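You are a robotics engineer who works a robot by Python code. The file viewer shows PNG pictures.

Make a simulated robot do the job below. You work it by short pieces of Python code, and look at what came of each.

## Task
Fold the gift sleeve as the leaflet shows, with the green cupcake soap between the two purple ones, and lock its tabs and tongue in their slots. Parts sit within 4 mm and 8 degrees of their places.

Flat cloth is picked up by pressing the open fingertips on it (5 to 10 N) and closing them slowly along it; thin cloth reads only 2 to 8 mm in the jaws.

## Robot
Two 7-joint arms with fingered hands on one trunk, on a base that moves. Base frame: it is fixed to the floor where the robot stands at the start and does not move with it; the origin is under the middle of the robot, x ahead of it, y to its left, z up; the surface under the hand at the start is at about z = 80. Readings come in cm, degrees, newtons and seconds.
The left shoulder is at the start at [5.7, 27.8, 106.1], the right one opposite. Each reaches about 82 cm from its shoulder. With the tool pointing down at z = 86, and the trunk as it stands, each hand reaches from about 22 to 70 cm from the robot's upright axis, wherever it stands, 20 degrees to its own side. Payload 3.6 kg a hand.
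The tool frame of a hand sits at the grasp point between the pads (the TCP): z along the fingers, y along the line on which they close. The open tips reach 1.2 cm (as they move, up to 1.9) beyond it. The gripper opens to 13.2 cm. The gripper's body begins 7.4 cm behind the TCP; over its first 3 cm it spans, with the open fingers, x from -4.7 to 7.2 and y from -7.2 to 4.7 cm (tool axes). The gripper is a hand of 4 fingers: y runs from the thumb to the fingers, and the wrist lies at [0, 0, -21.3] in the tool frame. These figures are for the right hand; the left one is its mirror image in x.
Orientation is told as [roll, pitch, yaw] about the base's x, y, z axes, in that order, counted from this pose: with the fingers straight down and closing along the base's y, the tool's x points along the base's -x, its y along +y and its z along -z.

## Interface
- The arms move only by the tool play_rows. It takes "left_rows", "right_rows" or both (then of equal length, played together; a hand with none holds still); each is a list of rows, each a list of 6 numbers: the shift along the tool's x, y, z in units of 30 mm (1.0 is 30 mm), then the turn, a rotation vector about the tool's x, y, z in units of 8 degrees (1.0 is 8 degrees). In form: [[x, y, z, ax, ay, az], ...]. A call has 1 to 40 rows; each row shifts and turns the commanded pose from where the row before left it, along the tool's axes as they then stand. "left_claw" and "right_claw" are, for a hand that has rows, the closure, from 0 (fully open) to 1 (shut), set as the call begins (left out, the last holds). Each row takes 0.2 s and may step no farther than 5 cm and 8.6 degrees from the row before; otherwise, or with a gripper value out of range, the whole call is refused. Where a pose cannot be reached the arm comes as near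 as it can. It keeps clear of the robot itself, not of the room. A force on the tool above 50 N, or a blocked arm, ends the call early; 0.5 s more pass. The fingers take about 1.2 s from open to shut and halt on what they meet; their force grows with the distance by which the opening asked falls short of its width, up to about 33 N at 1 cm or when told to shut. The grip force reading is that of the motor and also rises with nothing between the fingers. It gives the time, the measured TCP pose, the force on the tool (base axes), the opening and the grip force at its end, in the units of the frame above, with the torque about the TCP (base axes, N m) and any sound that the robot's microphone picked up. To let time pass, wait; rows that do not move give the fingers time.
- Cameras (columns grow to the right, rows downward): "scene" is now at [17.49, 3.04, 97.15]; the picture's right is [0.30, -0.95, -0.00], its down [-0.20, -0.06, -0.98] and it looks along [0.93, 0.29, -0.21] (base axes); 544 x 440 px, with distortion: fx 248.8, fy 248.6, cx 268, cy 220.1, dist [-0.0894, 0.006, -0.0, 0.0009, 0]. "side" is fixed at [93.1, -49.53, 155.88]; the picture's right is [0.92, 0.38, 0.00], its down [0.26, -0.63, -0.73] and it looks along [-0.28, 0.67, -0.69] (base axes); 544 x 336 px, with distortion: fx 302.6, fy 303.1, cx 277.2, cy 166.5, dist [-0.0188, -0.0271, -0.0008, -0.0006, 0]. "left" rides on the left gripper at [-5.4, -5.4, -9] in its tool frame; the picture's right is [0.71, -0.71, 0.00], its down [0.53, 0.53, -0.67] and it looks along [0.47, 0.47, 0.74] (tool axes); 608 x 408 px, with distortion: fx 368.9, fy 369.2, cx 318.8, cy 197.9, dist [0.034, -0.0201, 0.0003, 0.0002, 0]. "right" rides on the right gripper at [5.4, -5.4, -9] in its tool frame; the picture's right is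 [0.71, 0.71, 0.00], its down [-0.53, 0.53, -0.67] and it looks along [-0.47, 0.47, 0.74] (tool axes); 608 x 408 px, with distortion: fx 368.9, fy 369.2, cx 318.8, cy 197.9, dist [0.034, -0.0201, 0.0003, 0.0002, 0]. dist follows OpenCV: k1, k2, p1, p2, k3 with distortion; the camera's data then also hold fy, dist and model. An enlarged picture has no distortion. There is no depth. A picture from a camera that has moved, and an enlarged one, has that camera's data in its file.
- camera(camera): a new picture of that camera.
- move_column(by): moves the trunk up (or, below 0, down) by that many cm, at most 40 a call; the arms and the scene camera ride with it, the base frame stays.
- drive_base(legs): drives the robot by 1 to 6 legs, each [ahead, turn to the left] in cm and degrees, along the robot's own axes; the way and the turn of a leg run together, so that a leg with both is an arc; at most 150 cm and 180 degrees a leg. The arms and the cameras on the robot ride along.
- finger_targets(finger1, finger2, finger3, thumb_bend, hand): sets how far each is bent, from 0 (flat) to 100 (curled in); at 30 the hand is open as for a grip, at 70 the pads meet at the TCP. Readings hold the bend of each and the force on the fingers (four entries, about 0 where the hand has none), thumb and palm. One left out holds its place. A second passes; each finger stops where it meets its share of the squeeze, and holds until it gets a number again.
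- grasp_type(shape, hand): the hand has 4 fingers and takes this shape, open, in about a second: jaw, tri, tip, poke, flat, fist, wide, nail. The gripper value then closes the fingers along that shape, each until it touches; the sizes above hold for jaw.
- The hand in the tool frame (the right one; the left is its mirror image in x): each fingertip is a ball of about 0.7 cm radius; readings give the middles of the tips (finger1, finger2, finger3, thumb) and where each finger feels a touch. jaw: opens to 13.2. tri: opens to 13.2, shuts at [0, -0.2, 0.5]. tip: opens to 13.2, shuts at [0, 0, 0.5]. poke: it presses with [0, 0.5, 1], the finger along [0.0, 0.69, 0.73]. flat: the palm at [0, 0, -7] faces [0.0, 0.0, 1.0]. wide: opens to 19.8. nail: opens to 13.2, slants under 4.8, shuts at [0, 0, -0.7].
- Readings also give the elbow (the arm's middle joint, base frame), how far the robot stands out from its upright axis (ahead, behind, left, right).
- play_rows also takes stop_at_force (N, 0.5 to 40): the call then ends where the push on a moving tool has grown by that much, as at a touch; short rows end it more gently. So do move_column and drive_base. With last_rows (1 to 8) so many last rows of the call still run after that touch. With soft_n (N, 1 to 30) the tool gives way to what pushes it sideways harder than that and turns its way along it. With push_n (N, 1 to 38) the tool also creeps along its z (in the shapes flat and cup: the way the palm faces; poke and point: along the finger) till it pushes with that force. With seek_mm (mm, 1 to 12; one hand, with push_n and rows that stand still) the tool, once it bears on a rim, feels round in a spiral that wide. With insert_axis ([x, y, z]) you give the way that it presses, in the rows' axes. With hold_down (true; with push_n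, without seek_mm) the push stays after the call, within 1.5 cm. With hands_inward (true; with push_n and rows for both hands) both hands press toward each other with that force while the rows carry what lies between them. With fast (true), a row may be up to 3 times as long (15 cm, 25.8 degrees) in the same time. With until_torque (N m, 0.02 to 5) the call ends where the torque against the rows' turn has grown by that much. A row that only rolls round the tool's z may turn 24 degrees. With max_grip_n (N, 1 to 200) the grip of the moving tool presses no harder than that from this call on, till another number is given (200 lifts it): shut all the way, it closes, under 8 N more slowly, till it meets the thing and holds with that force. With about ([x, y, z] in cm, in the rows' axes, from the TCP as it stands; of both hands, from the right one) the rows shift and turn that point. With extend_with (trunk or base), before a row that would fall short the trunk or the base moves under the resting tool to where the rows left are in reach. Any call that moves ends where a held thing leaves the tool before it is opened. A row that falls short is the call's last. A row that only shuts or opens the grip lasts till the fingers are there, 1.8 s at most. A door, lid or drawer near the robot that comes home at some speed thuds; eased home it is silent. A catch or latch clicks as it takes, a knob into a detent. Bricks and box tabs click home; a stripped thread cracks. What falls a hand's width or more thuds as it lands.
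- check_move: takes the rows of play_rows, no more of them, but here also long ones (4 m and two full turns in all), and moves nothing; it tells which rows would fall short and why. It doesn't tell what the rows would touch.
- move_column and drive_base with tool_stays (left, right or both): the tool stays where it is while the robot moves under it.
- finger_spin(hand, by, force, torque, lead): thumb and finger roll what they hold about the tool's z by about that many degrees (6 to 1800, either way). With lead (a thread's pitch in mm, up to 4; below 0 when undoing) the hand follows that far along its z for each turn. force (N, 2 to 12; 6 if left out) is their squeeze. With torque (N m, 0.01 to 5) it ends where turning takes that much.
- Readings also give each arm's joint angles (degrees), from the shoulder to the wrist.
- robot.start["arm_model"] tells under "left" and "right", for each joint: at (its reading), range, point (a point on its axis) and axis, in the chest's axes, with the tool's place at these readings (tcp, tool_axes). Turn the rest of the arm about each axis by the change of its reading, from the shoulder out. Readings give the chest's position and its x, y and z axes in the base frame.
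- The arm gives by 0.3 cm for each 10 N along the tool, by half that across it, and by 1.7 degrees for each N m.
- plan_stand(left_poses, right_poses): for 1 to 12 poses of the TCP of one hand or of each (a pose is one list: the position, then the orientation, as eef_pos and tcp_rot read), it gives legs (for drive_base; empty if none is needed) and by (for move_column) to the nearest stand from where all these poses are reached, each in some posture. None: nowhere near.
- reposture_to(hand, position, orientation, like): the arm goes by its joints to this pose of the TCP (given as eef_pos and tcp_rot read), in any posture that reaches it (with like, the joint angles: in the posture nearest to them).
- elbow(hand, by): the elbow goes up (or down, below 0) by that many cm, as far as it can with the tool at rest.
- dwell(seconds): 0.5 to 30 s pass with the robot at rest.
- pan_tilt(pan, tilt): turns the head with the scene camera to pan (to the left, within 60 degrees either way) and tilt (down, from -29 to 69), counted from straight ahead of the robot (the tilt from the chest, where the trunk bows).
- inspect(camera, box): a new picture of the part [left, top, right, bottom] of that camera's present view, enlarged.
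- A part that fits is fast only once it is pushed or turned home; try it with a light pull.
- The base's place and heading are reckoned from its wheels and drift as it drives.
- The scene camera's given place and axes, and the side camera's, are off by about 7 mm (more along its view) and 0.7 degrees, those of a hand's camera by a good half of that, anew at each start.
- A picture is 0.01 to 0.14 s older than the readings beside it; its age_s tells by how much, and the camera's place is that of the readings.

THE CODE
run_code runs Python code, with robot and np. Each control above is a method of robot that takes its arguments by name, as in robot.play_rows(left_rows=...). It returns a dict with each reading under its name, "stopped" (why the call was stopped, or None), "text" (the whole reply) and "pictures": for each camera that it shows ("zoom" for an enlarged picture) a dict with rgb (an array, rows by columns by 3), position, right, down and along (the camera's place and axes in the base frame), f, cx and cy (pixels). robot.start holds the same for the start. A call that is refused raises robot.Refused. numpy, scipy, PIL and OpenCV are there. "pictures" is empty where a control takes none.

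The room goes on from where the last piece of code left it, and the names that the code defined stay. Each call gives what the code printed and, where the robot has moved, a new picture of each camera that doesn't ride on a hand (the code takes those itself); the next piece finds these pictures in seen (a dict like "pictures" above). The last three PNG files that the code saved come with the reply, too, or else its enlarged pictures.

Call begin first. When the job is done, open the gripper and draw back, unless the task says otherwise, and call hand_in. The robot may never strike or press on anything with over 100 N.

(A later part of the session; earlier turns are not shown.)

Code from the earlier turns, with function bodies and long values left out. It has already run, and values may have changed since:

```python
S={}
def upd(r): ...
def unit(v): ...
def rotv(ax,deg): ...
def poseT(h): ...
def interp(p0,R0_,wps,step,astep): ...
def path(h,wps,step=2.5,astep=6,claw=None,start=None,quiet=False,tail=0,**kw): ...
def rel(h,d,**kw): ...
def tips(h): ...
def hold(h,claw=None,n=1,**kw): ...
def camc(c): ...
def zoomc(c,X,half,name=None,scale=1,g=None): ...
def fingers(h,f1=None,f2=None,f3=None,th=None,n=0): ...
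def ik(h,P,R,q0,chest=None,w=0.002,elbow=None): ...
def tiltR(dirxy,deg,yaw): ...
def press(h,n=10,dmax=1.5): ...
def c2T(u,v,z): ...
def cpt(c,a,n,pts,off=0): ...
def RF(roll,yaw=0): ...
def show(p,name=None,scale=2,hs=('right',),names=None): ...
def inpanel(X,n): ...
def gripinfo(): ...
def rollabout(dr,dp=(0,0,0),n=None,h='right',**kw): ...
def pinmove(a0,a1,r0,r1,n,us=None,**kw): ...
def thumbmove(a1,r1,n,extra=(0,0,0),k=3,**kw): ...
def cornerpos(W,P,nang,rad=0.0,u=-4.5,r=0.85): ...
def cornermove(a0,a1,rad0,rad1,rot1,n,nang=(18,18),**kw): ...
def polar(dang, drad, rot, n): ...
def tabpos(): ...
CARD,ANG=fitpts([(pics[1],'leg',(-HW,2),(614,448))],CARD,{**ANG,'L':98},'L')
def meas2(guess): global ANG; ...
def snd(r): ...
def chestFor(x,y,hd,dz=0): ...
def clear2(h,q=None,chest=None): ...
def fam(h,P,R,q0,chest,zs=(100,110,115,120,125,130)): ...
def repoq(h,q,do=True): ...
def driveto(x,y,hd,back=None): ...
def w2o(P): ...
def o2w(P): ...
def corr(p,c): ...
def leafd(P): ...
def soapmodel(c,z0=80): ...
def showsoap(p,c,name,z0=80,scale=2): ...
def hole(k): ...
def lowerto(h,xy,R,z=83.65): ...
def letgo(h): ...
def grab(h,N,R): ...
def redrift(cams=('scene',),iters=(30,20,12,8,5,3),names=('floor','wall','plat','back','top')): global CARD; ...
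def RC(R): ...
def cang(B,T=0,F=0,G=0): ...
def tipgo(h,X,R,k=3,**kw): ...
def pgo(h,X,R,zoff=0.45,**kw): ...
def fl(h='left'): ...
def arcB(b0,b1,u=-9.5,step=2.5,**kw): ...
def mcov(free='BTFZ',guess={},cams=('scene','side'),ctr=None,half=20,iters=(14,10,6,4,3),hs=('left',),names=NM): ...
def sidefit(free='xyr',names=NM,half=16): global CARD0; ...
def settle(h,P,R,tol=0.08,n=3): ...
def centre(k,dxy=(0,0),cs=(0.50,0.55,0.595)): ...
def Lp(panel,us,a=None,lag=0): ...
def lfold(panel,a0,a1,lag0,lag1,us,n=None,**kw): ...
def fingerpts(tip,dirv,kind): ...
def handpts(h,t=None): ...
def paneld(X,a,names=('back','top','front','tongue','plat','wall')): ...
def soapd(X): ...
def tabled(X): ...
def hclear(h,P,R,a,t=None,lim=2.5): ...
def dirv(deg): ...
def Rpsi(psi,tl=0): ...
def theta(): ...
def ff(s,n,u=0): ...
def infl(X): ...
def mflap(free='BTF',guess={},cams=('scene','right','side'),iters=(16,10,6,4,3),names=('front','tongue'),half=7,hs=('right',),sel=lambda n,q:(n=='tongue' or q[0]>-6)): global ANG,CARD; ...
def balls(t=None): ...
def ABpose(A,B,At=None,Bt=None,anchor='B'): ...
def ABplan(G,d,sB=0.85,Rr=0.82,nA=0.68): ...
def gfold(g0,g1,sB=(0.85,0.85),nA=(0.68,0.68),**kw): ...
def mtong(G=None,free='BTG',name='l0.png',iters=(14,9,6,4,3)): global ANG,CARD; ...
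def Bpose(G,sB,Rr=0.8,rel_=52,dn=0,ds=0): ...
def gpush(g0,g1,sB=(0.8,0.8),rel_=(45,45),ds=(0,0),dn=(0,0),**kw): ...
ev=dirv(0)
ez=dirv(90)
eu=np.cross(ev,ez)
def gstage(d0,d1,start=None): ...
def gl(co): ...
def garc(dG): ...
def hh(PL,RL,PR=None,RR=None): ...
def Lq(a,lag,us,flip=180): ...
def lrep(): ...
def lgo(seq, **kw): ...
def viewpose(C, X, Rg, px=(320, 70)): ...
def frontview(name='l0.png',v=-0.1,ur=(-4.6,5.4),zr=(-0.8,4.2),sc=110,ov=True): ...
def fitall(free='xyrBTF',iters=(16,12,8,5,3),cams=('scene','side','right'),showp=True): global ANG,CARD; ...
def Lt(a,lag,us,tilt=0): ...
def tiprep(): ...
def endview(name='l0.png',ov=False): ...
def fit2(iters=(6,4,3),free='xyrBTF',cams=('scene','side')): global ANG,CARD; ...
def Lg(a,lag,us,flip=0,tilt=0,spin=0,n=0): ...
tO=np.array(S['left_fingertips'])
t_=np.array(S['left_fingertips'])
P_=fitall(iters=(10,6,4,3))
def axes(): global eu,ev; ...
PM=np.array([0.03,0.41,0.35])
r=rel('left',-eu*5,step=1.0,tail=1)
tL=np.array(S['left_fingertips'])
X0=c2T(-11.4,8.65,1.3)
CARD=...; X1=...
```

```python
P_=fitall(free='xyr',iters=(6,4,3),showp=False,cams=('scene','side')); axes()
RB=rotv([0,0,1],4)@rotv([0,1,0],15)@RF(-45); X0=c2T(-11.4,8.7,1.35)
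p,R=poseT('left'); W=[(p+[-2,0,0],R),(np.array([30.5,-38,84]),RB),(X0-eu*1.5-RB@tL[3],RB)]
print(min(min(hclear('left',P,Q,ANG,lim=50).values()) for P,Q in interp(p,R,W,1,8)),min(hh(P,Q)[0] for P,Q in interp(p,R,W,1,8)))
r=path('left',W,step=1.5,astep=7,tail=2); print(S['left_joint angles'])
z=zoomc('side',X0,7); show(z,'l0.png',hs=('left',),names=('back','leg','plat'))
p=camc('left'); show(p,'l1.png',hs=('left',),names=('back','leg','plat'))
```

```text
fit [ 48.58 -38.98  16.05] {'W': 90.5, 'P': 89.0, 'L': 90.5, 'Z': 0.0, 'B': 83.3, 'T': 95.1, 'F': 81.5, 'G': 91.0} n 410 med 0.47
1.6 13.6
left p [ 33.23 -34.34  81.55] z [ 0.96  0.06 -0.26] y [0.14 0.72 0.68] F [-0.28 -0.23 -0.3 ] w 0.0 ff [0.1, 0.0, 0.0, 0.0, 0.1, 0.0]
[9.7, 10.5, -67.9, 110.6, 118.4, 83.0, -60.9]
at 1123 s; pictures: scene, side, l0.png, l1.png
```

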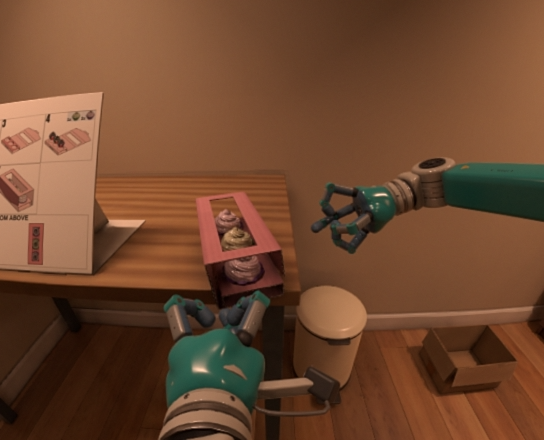

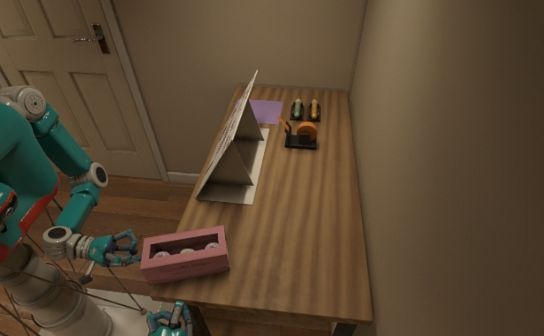

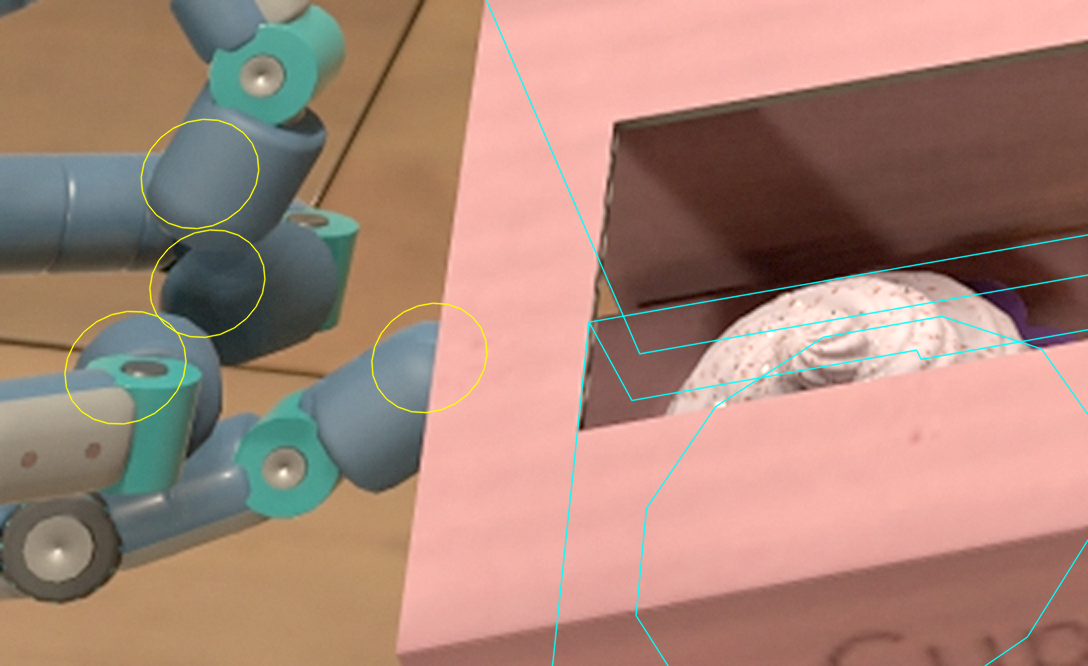

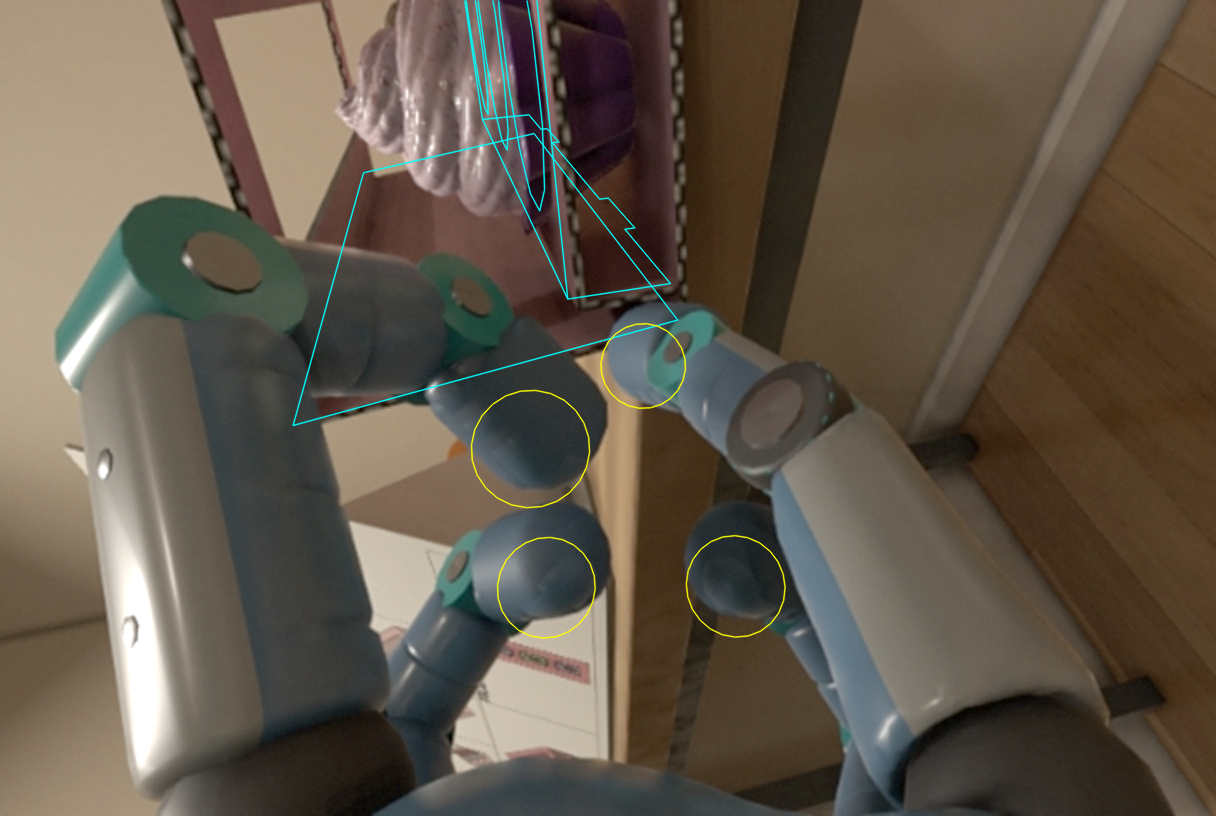

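```python
r=rel('left',eu*1.5,step=0.25,quiet=True,stop_at_force=3)
r=rel('left',[2.2,1.9,0],step=0.2,tail=2,stop_at_force=3); print(snd(r))
CARD=[49.4,-38.9,7.5]
P_=fitall(free='xyr',iters=(30,20,12),showp=False,cams=('scene','side')); P_=fitall(iters=(8,5,3),cams=('scene','side')); tiprep(); print(inpanel(tips('left')[3],'floor').round(2))
```

```text
left p [ 36.81 -32.08  81.55] z [ 0.96  0.06 -0.26] y [0.14 0.72 0.68] F [0.4 0.3 0.4] w 0.0 ff [0.0, 0.0, 0.0, 0.0, 0.1, 0.0]
[]
fit [ 50.15 -38.42  10.29] {'W': 90.5, 'P': 89.0, 'L': 90.5, 'Z': 0.0, 'B': 83.3, 'T': 95.1, 'F': 81.5, 'G': 91.0} n 463 med 1.1
fit [ 50.23 -38.66  10.47] {'W': 90.5, 'P': 89.0, 'L': 90.5, 'Z': 0.0, 'B': 81.2, 'T': 97.3, 'F': 82.0, 'G': 91.0} n 422 med 0.49
tongue tip [[0.   1.1  1.07]] hinge [[-0.   -0.09  1.25]]
[[-11.45   8.89   1.3 ]]
at 1129 s; pictures: scene, side, l0.png, l1.png
```

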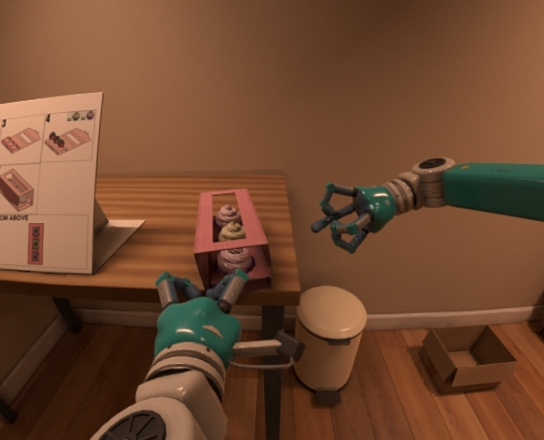

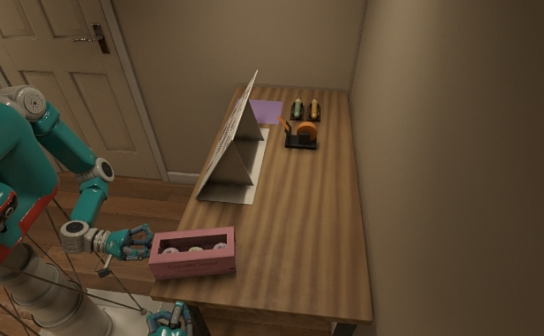

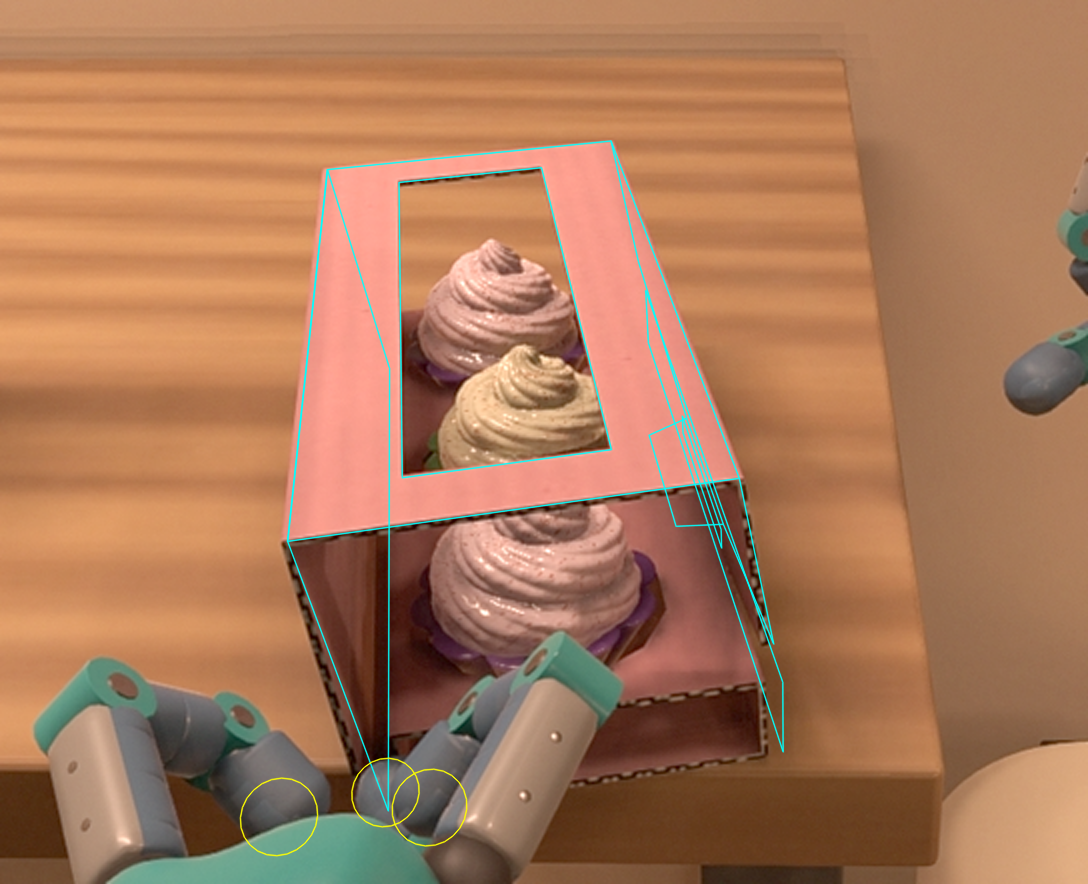

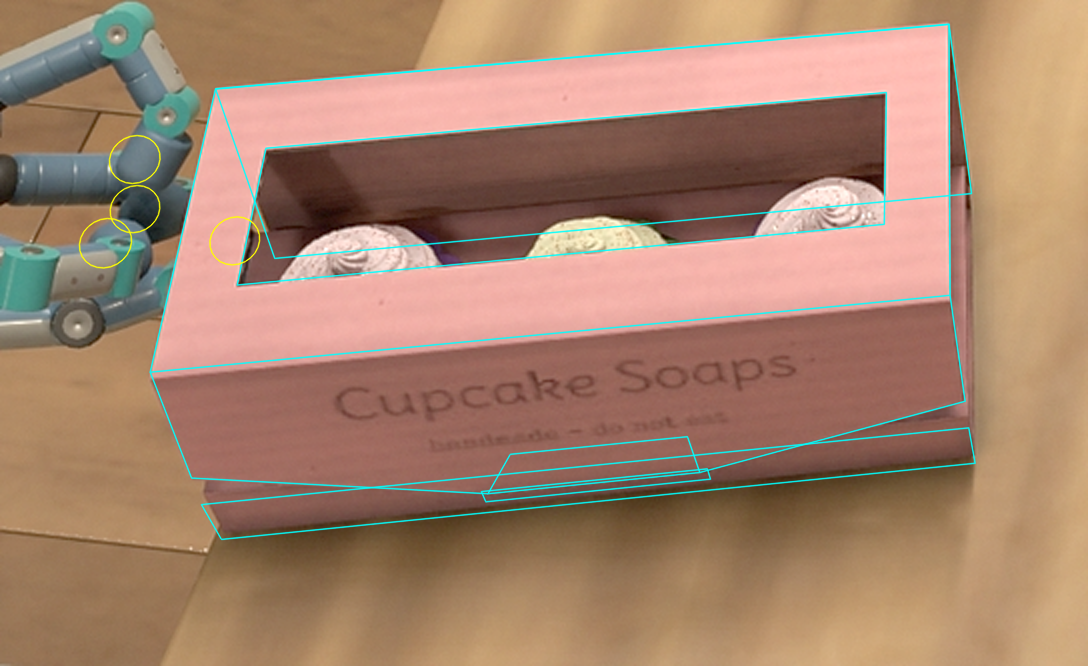

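```python
CARD=[50.17,-38.3,10.4]; ANG.update(B=84,T=94.5,F=82); axes()
r=rel('left',-eu*2,step=0.4,quiet=True,tail=1)
P_=fit2(); axes()
C0=list(CARD); C1=[49.9,-37.3,-2.5]
def at(C,f):
    global CARD
    k=CARD; CARD=C
    try: return f()
    finally: CARD=k
for rl in(0,15,-15):
  for pt,yw in((15,10),(15,20),(25,20)):
    R=rotv([0,0,1],yw)@rotv([0,1,0],pt)@RF(rl)
    f=lambda:hclear('left',c2T(-9.9,-0.95,1.35)-R@tL[3],R,ANG,lim=1.5)
    print(rl,pt,yw,ik('left',c2T(-9.9,-0.95,1.35)-R@tL[3],R,S['left_joint angles']+np.array([0,0,0,0,0,0,45+rl]))[0].round(),at(C0,f),at(C1,f))
```

```text
fit [ 50.17 -38.34  10.5 ] {'W': 90.5, 'P': 89.0, 'L': 90.5, 'Z': 0.0, 'B': 83.7, 'T': 95.1, 'F': 81.9, 'G': 91.0} n 469 med 0.34
tongue tip [[-0.    0.8   1.06]] hinge [[-0.   -0.39  1.23]]
0 15 10 [ 21.  -6. -61.  86. 120.  83. -12.] {'f1/card': 0.6, 'f1tip/card': 1.2, 'f2/card': 0.8, 'f2tip/card': 1.5, 'f3/table': 1.3, 'f3tip/table': 1.5, 'th/card': 1.2, 'th/table': 0.9, 'thtip/card': 0.3, 'thtip/table': 0.7} {'f1/card': 0.8, 'th/card': 1.3, 'th/table': 0.9, 'thtip/card': 0.3, 'thtip/table': 0.7}
0 15 20 [ 23. -13. -59.  76. 116.  91.  -7.] {'f1/card': 0.8, 'f1tip/card': 1.4, 'f2/card': 1.4, 'f3/table': 1.1, 'f3tip/table': 1.3, 'th/card': 1.3, 'th/table': 0.9, 'thtip/card': 0.3, 'thtip/table': 0.7} {'f1/card': 1.0, 'th/card': 1.4, 'th/table': 0.9, 'thtip/card': 0.3, 'thtip/table': 0.7}
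0 25 20 [ 22. -14. -54.  82. 124.  92. -14.] {'f1/card': 0.5, 'f1tip/card': 1.0, 'f2/card': 1.3, 'f3/table': 1.5, 'th/card': 1.3, 'th/table': 1.1, 'thtip/card': 0.3, 'thtip/table': 0.7} {'f1/card': 0.6, 'f1tip/card': 1.3, 'th/card': 1.4, 'th/table': 1.1, 'thtip/card': 0.3, 'thtip/table': 0.7}
15 15 10 [ 21.  -6. -61.  86. 120.  83.   3.] {'f1/card': -0.1, 'f1tip/card': 1.0, 'f2/card': 1.3, 'f3/table': 1.0, 'f3tip/table': 1.4, 'th/card': 1.1, 'th/table': 1.2, 'thtip/card': 0.3, 'thtip/table': 0.8} {'f1/card': 0.2, 'f1tip/card': 1.3, 'th/card': 1.3, 'th/table': 1.2, 'thtip/card': 0.3, 'thtip/table': 0.8}
15 15 20 [ 23. -13. -59.  76. 116.  91.   8.] {'f1/card': 0.1, 'f1tip/card': 1.2, 'f3/table': 0.7, 'f3tip/table': 1.1, 'th/card': 1.2, 'th/table': 1.2, 'thtip/card': 0.3, 'thtip/table': 0.8} {'f1/card': 0.4, 'f3/table': 1.4, 'th/card': 1.4, 'th/table': 1.2, 'thtip/card': 0.3, 'thtip/table': 0.8}
15 25 20 [ 22. -14. -54.  82. 124.  92.   1.] {'f1/card': -0.5, 'f1tip/card': 0.8, 'f3/table': 1.1, 'f3tip/table': 1.4, 'th/card': 1.2, 'th/table': 1.3, 'thtip/card': 0.3, 'thtip/table': 0.8} {'f1/card': -0.2, 'f1tip/card': 1.1, 'th/card': 1.3, 'th/table': 1.3, 'thtip/card': 0.3, 'thtip/table': 0.8}
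-15 15 10 [ 21.  -6. -61.  86. 120.  83. -27.] {'f1/card': 1.4, 'f2/card': 0.8, 'f2tip/card': 1.4, 'f3/table': 1.4, 'th/card': 1.1, 'th/table': 0.6, 'thtip/card': 0.3, 'thtip/table': 0.7} {'f2/card': 1.5, 'th/card': 1.3, 'th/table': 0.7, 'thtip/card': 0.3, 'thtip/table': 0.7}
-15 15 20 [ 23. -13. -59.  76. 116.  91. -22.] {'f2/card': 1.3, 'f3/table': 1.4, 'f3tip/table': 1.5, 'th/card': 1.3, 'th/table': 0.6, 'thtip/card': 0.3, 'thtip/table': 0.7} {'th/card': 1.4, 'th/table': 0.6, 'thtip/card': 0.3, 'thtip/table': 0.7}
-15 25 20 [ 22. -14. -54.  82. 124.  92. -29.] {'f1/card': 1.4, 'f1tip/card': 1.4, 'f2/card': 1.2, 'f2tip/card': 1.4, 'th/card': 1.3, 'th/table': 0.8, 'thtip/card': 0.3, 'thtip/table': 0.7} {'th/card': 1.4, 'th/table': 0.8, 'thtip/card': 0.3, 'thtip/table': 0.7}
at 1130 s; pictures: scene, side, l1.png
```

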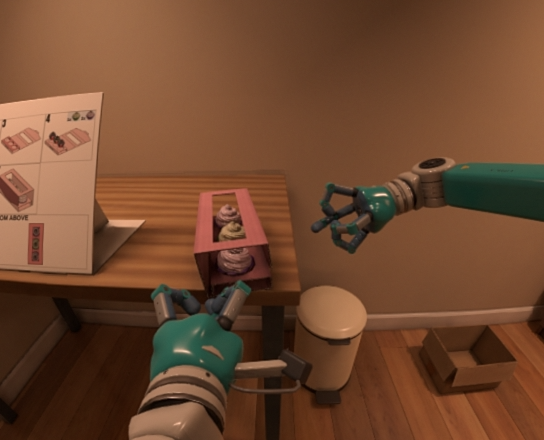

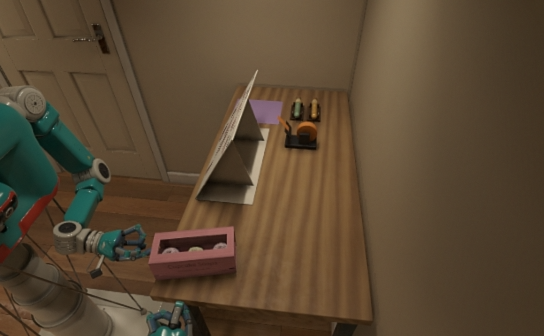

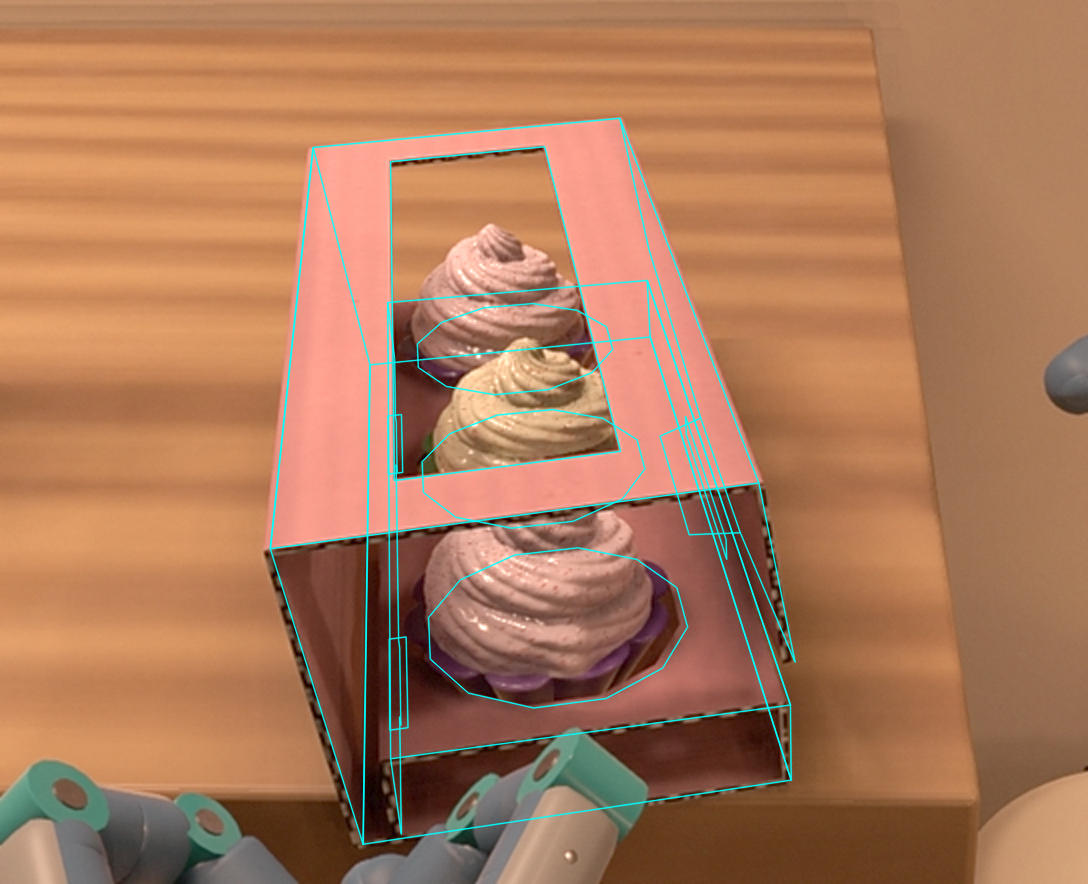

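```python
RB2=rotv([0,0,1],17)@rotv([0,1,0],18)@RF(-10)
Xa=c2T(-10.0,-1.5,1.35); Xb=at(C1,lambda:c2T(-10.0,-0.85,1.35)); print(Xa,Xb)
p,R=poseT('left'); W=[(p-eu*1.0,R),(c2T(-14,-1.5,1.6)-RB2@tL[3],RB2),(Xa-RB2@tL[3],RB2)]
print(min(min(v for k,v in hclear('left',P,Q,ANG,lim=50).items()) for P,Q in interp(p,R,W,0.5,8)))
r=path('left',W[:2],step=1.5,astep=7,quiet=True); r=path('left',W[2:],step=0.5,tail=2,stop_at_force=3)
Xm=Xa+(Xb-Xa)*0.6
r=tipgo('left',Xm,RB2,step=0.2,tail=2,stop_at_force=3)
CARD=[50.0,-37.8,3.5]
P_=fitall(free='xyr',iters=(30,20,12),showp=False,cams=('scene','side')); CARD[1]+=0.1; ANG.update(B=84,T=95,F=82); P_=fit2(iters=(10,6,4,3)); print(inpanel(tips('left')[3],'floor').round(2))
```

```text
[ 40.61 -41.63  81.45] [ 39.87 -37.71  81.45]
0.7
left p [ 40.08 -41.81  81.61] z [ 0.91  0.28 -0.31] y [-0.24  0.96  0.16] F [-0.04  0.22  0.  ] w 0.0 ff [0.0, 0.0, 0.0, 0.1, 0.0, 0.0]
left p [ 39.52 -39.54  81.67] z [ 0.91  0.28 -0.31] y [-0.24  0.96  0.16] F [ 0.37  0.2  -0.3 ] w 0.0 ff [0.1, 0.0, 0.0, 0.0, 0.2, 0.1]
fit [ 49.82 -37.66   6.52] {'W': 90.5, 'P': 89.0, 'L': 90.5, 'Z': 0.0, 'B': 83.7, 'T': 95.1, 'F': 81.9, 'G': 91.0} n 482 med 1.07
fit [ 49.81 -37.46   6.58] {'W': 90.5, 'P': 89.0, 'L': 90.5, 'Z': 0.0, 'B': 85.3, 'T': 94.0, 'F': 82.1, 'G': 91.0} n 500 med 0.53
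tongue tip [[0.   0.67 1.  ]] hinge [[-0.   -0.52  1.16]]
[[-9.93 -0.76  1.37]]
at 1138 s; pictures: scene, side, l1.png
```

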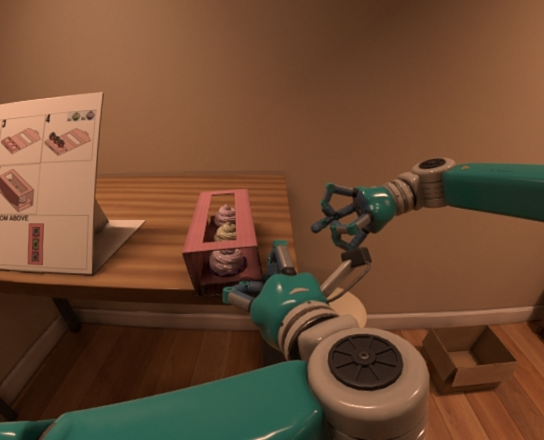

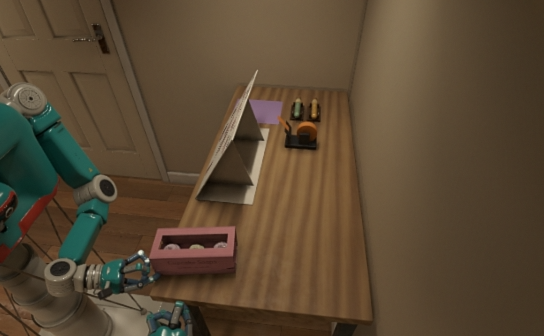

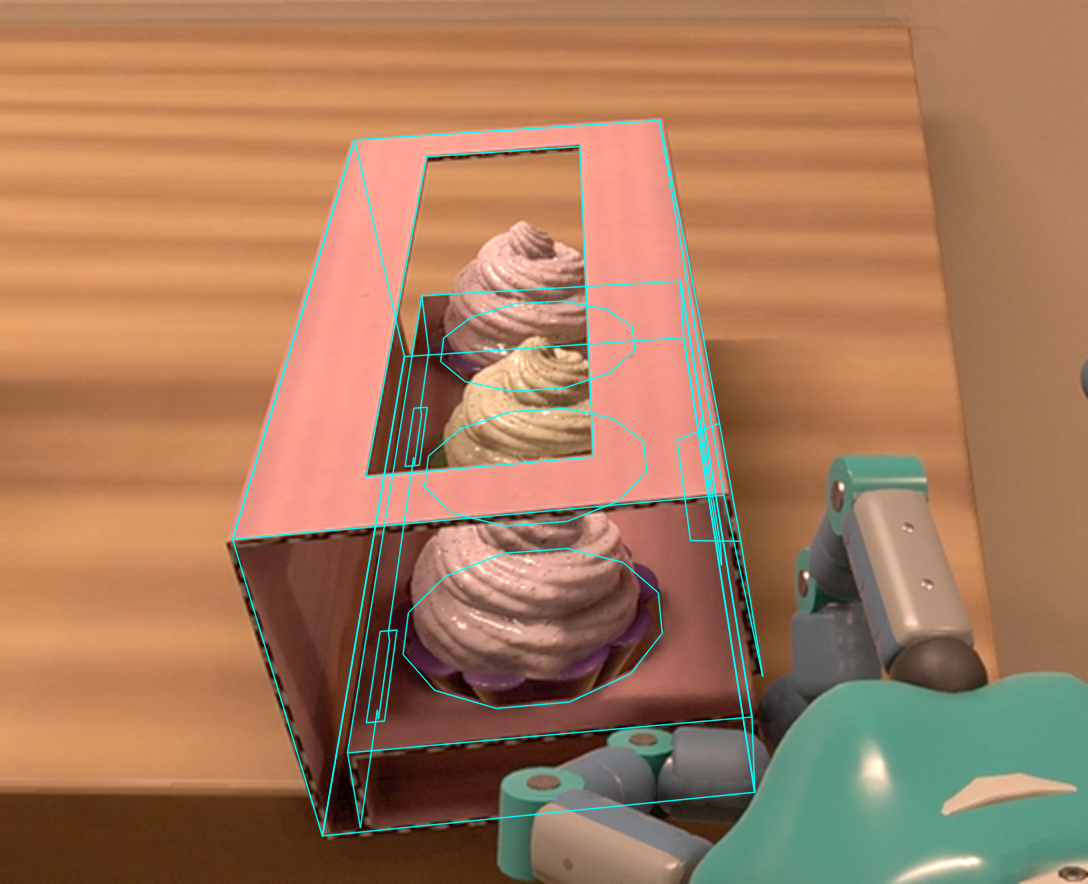

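```python
r=rel('left',[-0.15,3.0,0],step=0.2,tail=2,stop_at_force=3)
r=rel('left',[0,-0.8,0],step=0.3,quiet=True); r=rel('left',[-5,-1,0.5],step=1.0,tail=1,quiet=True)
CARD=[49.8,-36.0,-0.5]
P_=fitall(free='xyr',iters=(30,20,12),showp=False,cams=('scene','side')); ANG.update(B=84.5,T=94.5,F=82); P_=fit2(iters=(10,6,4,3)); axes()
show(P_['side'],'l0.png',hs=(),names=('top','front','back','wall'))
```

```text
>> left_touch: [-, -, -, [0.06, 0.61, 0.7]]
left p [ 39.4  -36.58  81.65] z [ 0.91  0.28 -0.31] y [-0.24  0.96  0.16] F [ 0.29 -1.13  0.4 ] w 0.0 ff [0.0, 0.0, 0.0, 0.1, 0.6, 0.0]
fit [ 49.32 -36.01  -1.9 ] {'W': 90.5, 'P': 89.0, 'L': 90.5, 'Z': 0.0, 'B': 85.3, 'T': 94.0, 'F': 82.1, 'G': 91.0} n 482 med 0.96
fit [ 49.34 -36.09  -1.87] {'W': 90.5, 'P': 89.0, 'L': 90.5, 'Z': 0.0, 'B': 84.5, 'T': 94.5, 'F': 81.8, 'G': 91.0} n 495 med 0.5
tongue tip [[0.   0.7  1.04]] hinge [[-0.   -0.48  1.21]]
at 1145 s; pictures: scene, side, l1.png, l0.png
```

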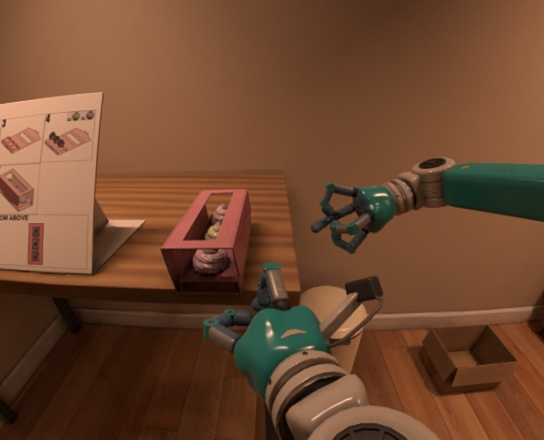

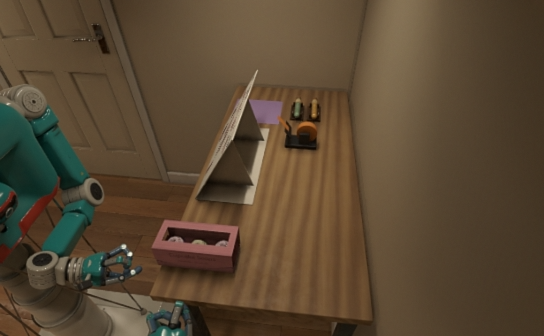

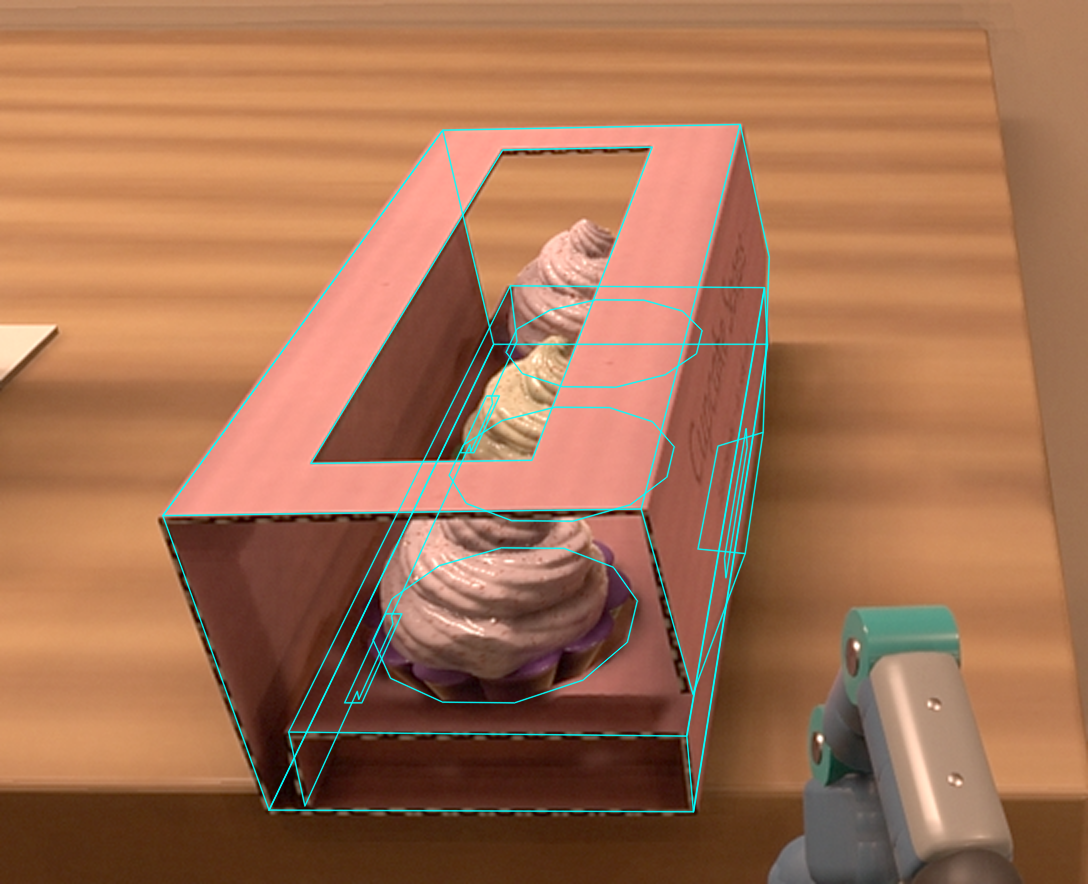

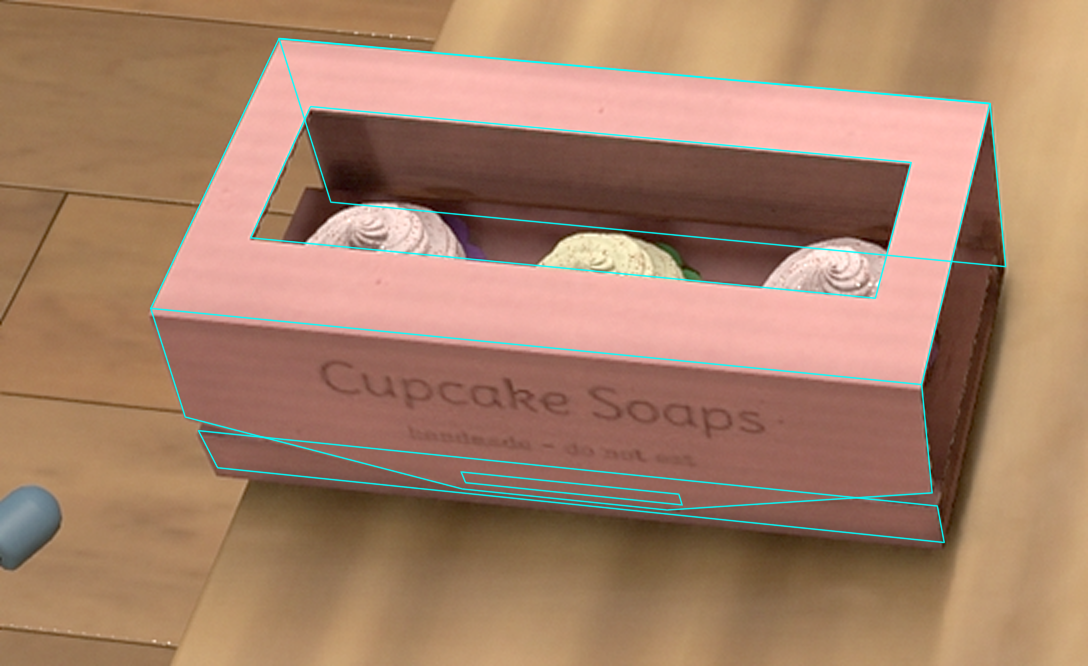

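```python
tR=np.array(S['right_fingertips']); XT=cpt(CARD,ANG,'top',(-2.5,0.35),-0.85)[0]; print(inpanel(XT,'floor').round(2))
PUS=np.array([-9.3,2.3,0.1]); SP=-7
PL,RL=Lg(ANG,0,PUS[:2],0,0,SP,PUS[2])
print('left',hclear('left',PL,RL,ANG,t=tO,lim=2),ik('left',PL,RL,[47,12,-89,101,140,97,-165])[0].round())
for tl,sp in((20,180),(20,135),(15,180),(10,135)):
    R=RC(tiltR([.4,.9],tl,sp)); P=XT-R@tR[3]; q,e=ik('right',P,R,S['right_joint angles'])
    print(tl,sp,(R@unit([0,.69,.73])).round(2),q.round(),round(e,2),hclear('right',P,R,ANG,lim=2),hh(PL,RL,P,R),clear2('right',q))
print(S['right_joint angles'],S['left_joint angles'])
```

```text
[[-2.5   9.36  8.27]]
left {'f1/card': 0.5, 'f1/table': 2.0, 'f1tip/card': 1.1, 'f2/card': 1.5, 'f2tip/card': 0.8, 'f3/card': 0.6, 'f3tip/card': 0.5, 'th/card': 1.6, 'th/soap': 0.9, 'thtip/card': 1.1, 'thtip/soap': 0.7} [  46.   22.  -89.  109.  140.   98. -164.]
20 180 [ 0.1  -0.43 -0.9 ] [ 91.   4. -80.  54. -90.  62. -23.] 0.0 {'f2/card': 1.1, 'f3/card': 1.8, 'th/card': 1.4, 'thtip/card': 0.1} (5.6, 'f3', 'f3') {'upper': 47.2, 'fore': 20.0, 'hand': 11.0, 'cam': 9.4, 'walls': 41.4}
20 135 [-0.38 -0.21 -0.9 ] [ 91.   4. -80.  54. -90.  62.  22.] 0.0 {'f1/card': 1.8, 'f2/card': 1.1, 'th/card': 1.3, 'thtip/card': 0.2} (3.2, 'f3', 'f2') {'upper': 47.2, 'fore': 20.0, 'hand': 11.0, 'cam': 15.1, 'walls': 38.9}
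15 180 [ 0.07 -0.5  -0.86] [ 93.  -0. -81.  45. -86.  67. -27.] 0.0 {'f2/card': 1.5, 'th/card': 1.3, 'thtip/card': 0.1} (5.9, 'f3', 'f3') {'upper': 45.5, 'fore': 18.4, 'hand': 10.6, 'cam': 8.3, 'walls': 40.9}
10 135 [-0.44 -0.35 -0.83] [ 96.  -7. -83.  33. -81.  72.  12.] 0.0 {'f2/card': 1.8, 'th/card': 1.2, 'thtip/card': 0.1} (4.1, 'f3', 'f2') {'upper': 43.6, 'fore': 16.7, 'hand': 10.3, 'cam': 13.3, 'walls': 38.0}
[55.5, 29.1, -53.0, 47.6, -45.4, 68.8, 6.5] [17.5, -4.2, -67.6, 95.6, 119.3, 98.5, -22.3]
at 1145 s; pictures: none, as the robot has not moved
```

```python
RT2=RC(tiltR([.4,.9],20,180))
p,R=poseT('right'); W=[(p+ez*8,R),(XT+ez*7-ev*6-RT2@tR[3],RT2),(XT+ez*1.0-RT2@tR[3],RT2)]
print(min(min(hclear('right',P,Q,ANG,lim=50).values()) for P,Q in interp(p,R,W,1,8)))
r=path('right',W,step=1.5,astep=7,tail=2); print(S['right_joint angles'])
r=press('right',7,dmax=1.5); print(inpanel(tips('right')[3],'top').round(2))
p,R=poseT('left'); Pp=PL-eu*6
W=[(np.array([Pp[0]-1,p[1],86]),R),(Pp,Lg(ANG,-80,PUS[:2])[1]),(Pp,RL)]
r=path('left',W,step=1.5,astep=8,tail=1); print(S['left_joint angles'])
r=fingers('left',None,60,None,62)
P_=fit2(iters=(6,4,3))
```

```text
1.1
right p [ 47.   -26.97  90.17] z [ 0.15  0.31 -0.94] y [-0.01 -0.95 -0.31] F [ 0.05  0.51 -1.  ] w 0.0 ff [0.0, 0.0, 0.0, 0.0, 0.0, 0.1]
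[90.6, 5.3, -77.3, 56.2, -92.4, 64.1, -21.4]
  >> right_touch: [-, -, -, [-0.4, 0.01, 1.16]]
right p [ 47.07 -26.93  88.82] z [ 0.15  0.31 -0.94] y [-0.02 -0.95 -0.32] F [-0.65  1.34  5.8 ] w 0.0 ff [0.0, 0.0, 0.1, 0.0, 5.9, 0.0]
[ 47.2  -26.81  88.38]
[[-2.44  0.51 -0.85]]
  >> right_touch: [-, -, -, [-0.42, 0.1, 1.34]]
left p [ 33.63 -35.07  85.34] z [ 0.99 -0.05 -0.12] y [-0.04 -0.99  0.16] F [-1.25  0.37  0.1 ] w 0.0 ff [0.0, 0.0, 0.1, 0.0, 0.0, 0.1]
[37.4, 19.7, -90.1, 115.3, 130.4, 102.3, -170.9]
left bend [76.0, 76.0, 77.0, 64.0] tips [[-1.93, -0.01, -2.69], [-0.03, 0.88, -1.33], [1.88, 0.02, -2.77], [-0.01, -1.69, 0.32]] ff [0.1, 0.0, 0.0, 0.0, 0.0, 0.1]
fit [ 49.35 -36.12  -1.85] {'W': 90.5, 'P': 89.0, 'L': 90.5, 'Z': 0.0, 'B': 85.4, 'T': 93.4, 'F': 82.2, 'G': 91.0} n 468 med 0.52
tongue tip [[0.   0.61 1.07]] hinge [[ 0.   -0.58  1.23]]
at 1162 s; pictures: scene, side, l1.png
```

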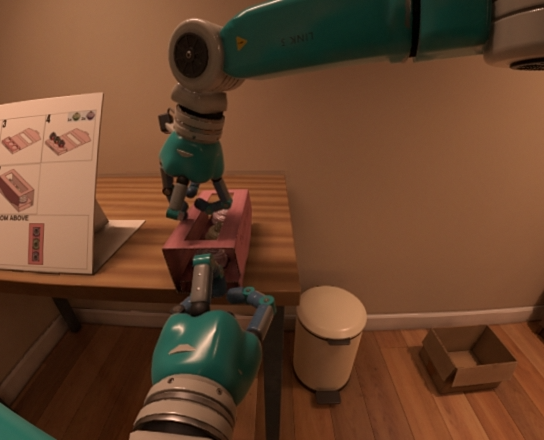

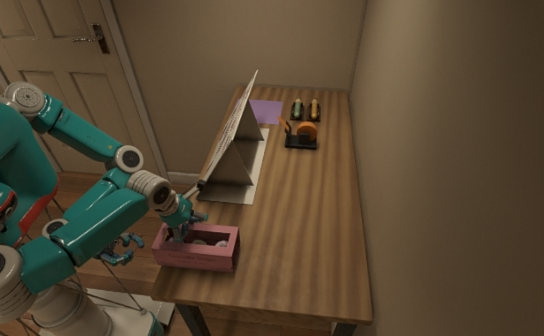

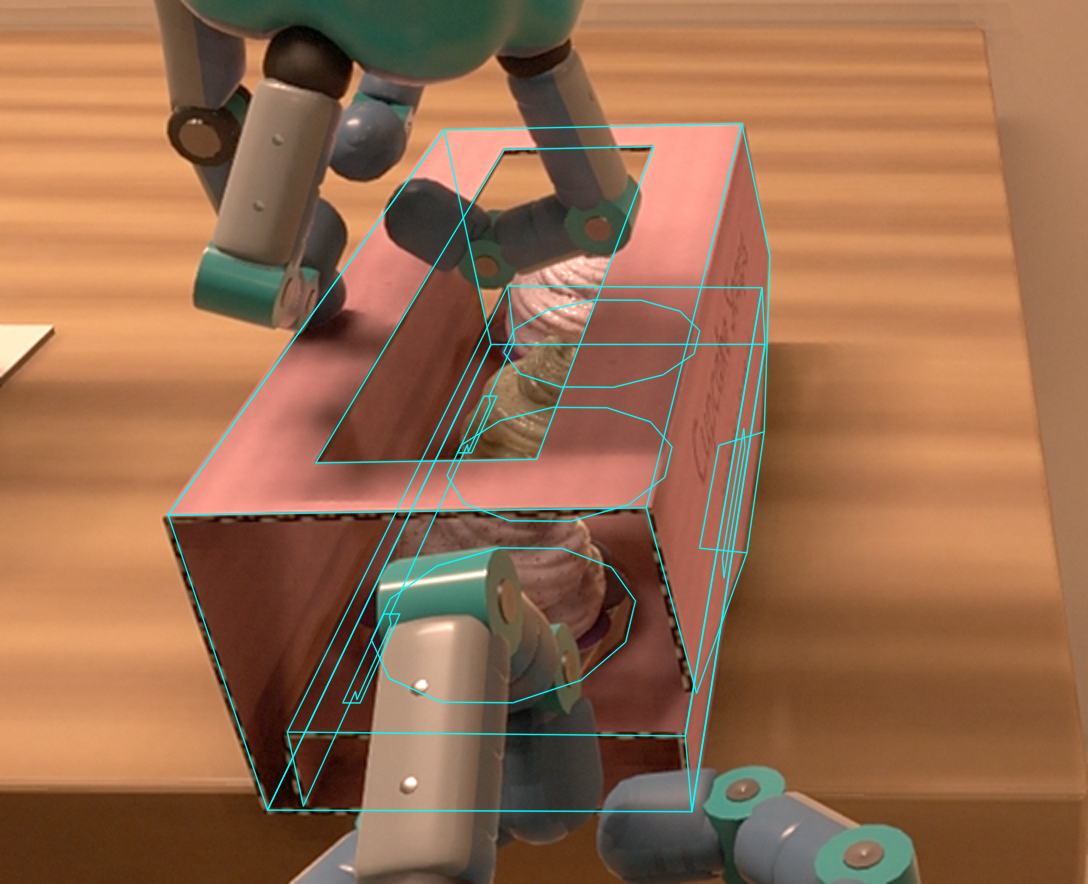

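```python
r=fingers('left',None,58,None,62,n=4)
r=fingers('left',None,60,None,63,n=2)
```

```text
left bend [76.0, 57.0, 77.0, 63.0] tips [[-1.93, -0.01, -2.69], [-0.03, 2.75, 0.52], [1.88, 0.02, -2.77], [0.01, -1.66, 0.37]] ff [0.0, 0.1, 0.0, 0.0, 0.0, 0.0]
left bend [76.0, 60.0, 77.0, 64.0] tips [[-1.93, -0.01, -2.69], [-0.03, 2.35, 0.58], [1.88, 0.02, -2.77], [-0.02, -1.45, 0.37]] ff [0.0, 0.0, 0.0, 0.0, 0.0, 0.0]
at 1166 s; pictures: scene, side
```

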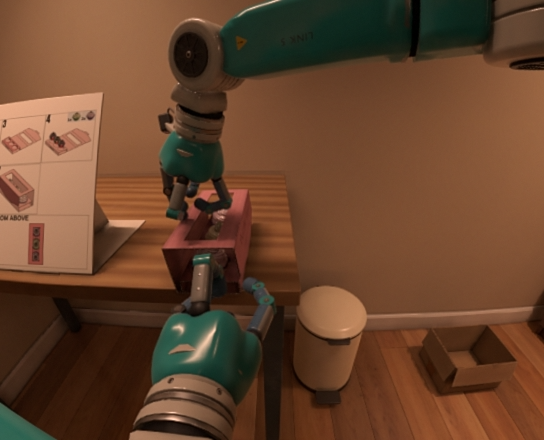

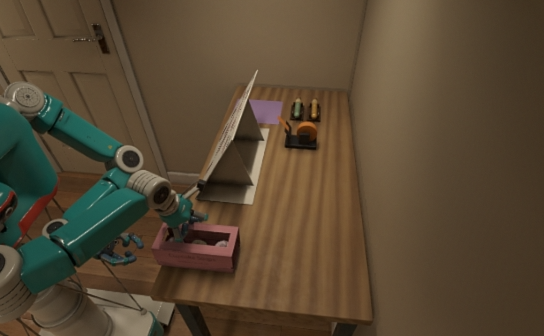

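```python
r=fingers('left',None,63,None,65,n=2)
PM=np.array([0,0.25,0.45]); PUS=np.array([-9.3,2.3,0.0])
PL,RL=Lg(ANG,0,PUS[:2],0,0,SP,PUS[2]); print(hclear('left',PL,RL,ANG,lim=1.5))
r=path('left',[(PL-eu*3,RL)],step=1.0,quiet=True); r=path('left',[(PL,RL)],step=0.3,tail=3,stop_at_force=3)
print(inpanel(tips('left'),'front').round(2),S['left_finger forces'],S['left_joint angles'])
z=zoomc('side',cpt(CARD,ANG,'front',PUS[:2])[0],6); show(z,'l0.png',hs=('left',),names=('front','top','wall'))
z=zoomc('scene',cpt(CARD,ANG,'front',PUS[:2])[0],7); show(z,'l1.png',hs=('left',),names=('front','top','wall'))
```

```text
left bend [76.0, 63.0, 77.0, 66.0] tips [[-1.93, -0.01, -2.69], [0.05, 1.89, 0.51], [1.88, 0.02, -2.77], [0.01, -1.13, 0.45]] ff [0.1, 0.0, 0.0, 0.0, 0.0, 0.0]
{'f1/card': 0.7, 'f1tip/card': 1.1, 'f2tip/card': 1.0, 'f3/card': 0.7, 'f3tip/card': 0.6, 'th/card': 1.5, 'th/soap': 1.2, 'thtip/card': 0.7, 'thtip/soap': 1.1}
  >> right_touch: [-, -, -, [-0.4, 0.05, 1.34]]
left p [ 39.79 -35.48  85.43] z [ 0.99 -0.05 -0.12] y [-0.04 -0.99  0.15] F [0.51 0.68 0.  ] w 2.3 ff [0.0, 0.1, 0.0, 0.0, 0.0, 0.0]
[[-12.48   3.85   0.29]
 [ -9.07   2.28  -1.62]
 [-12.09   0.06   0.25]
 [ -9.12   2.31   1.4 ]] [0.0, 0.1, 0.0, 0.0, 0.0, 0.0] [41.9, 20.7, -85.1, 108.7, 137.0, 95.0, -168.1]
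at 1172 s; pictures: scene, side, l0.png, l1.png
```

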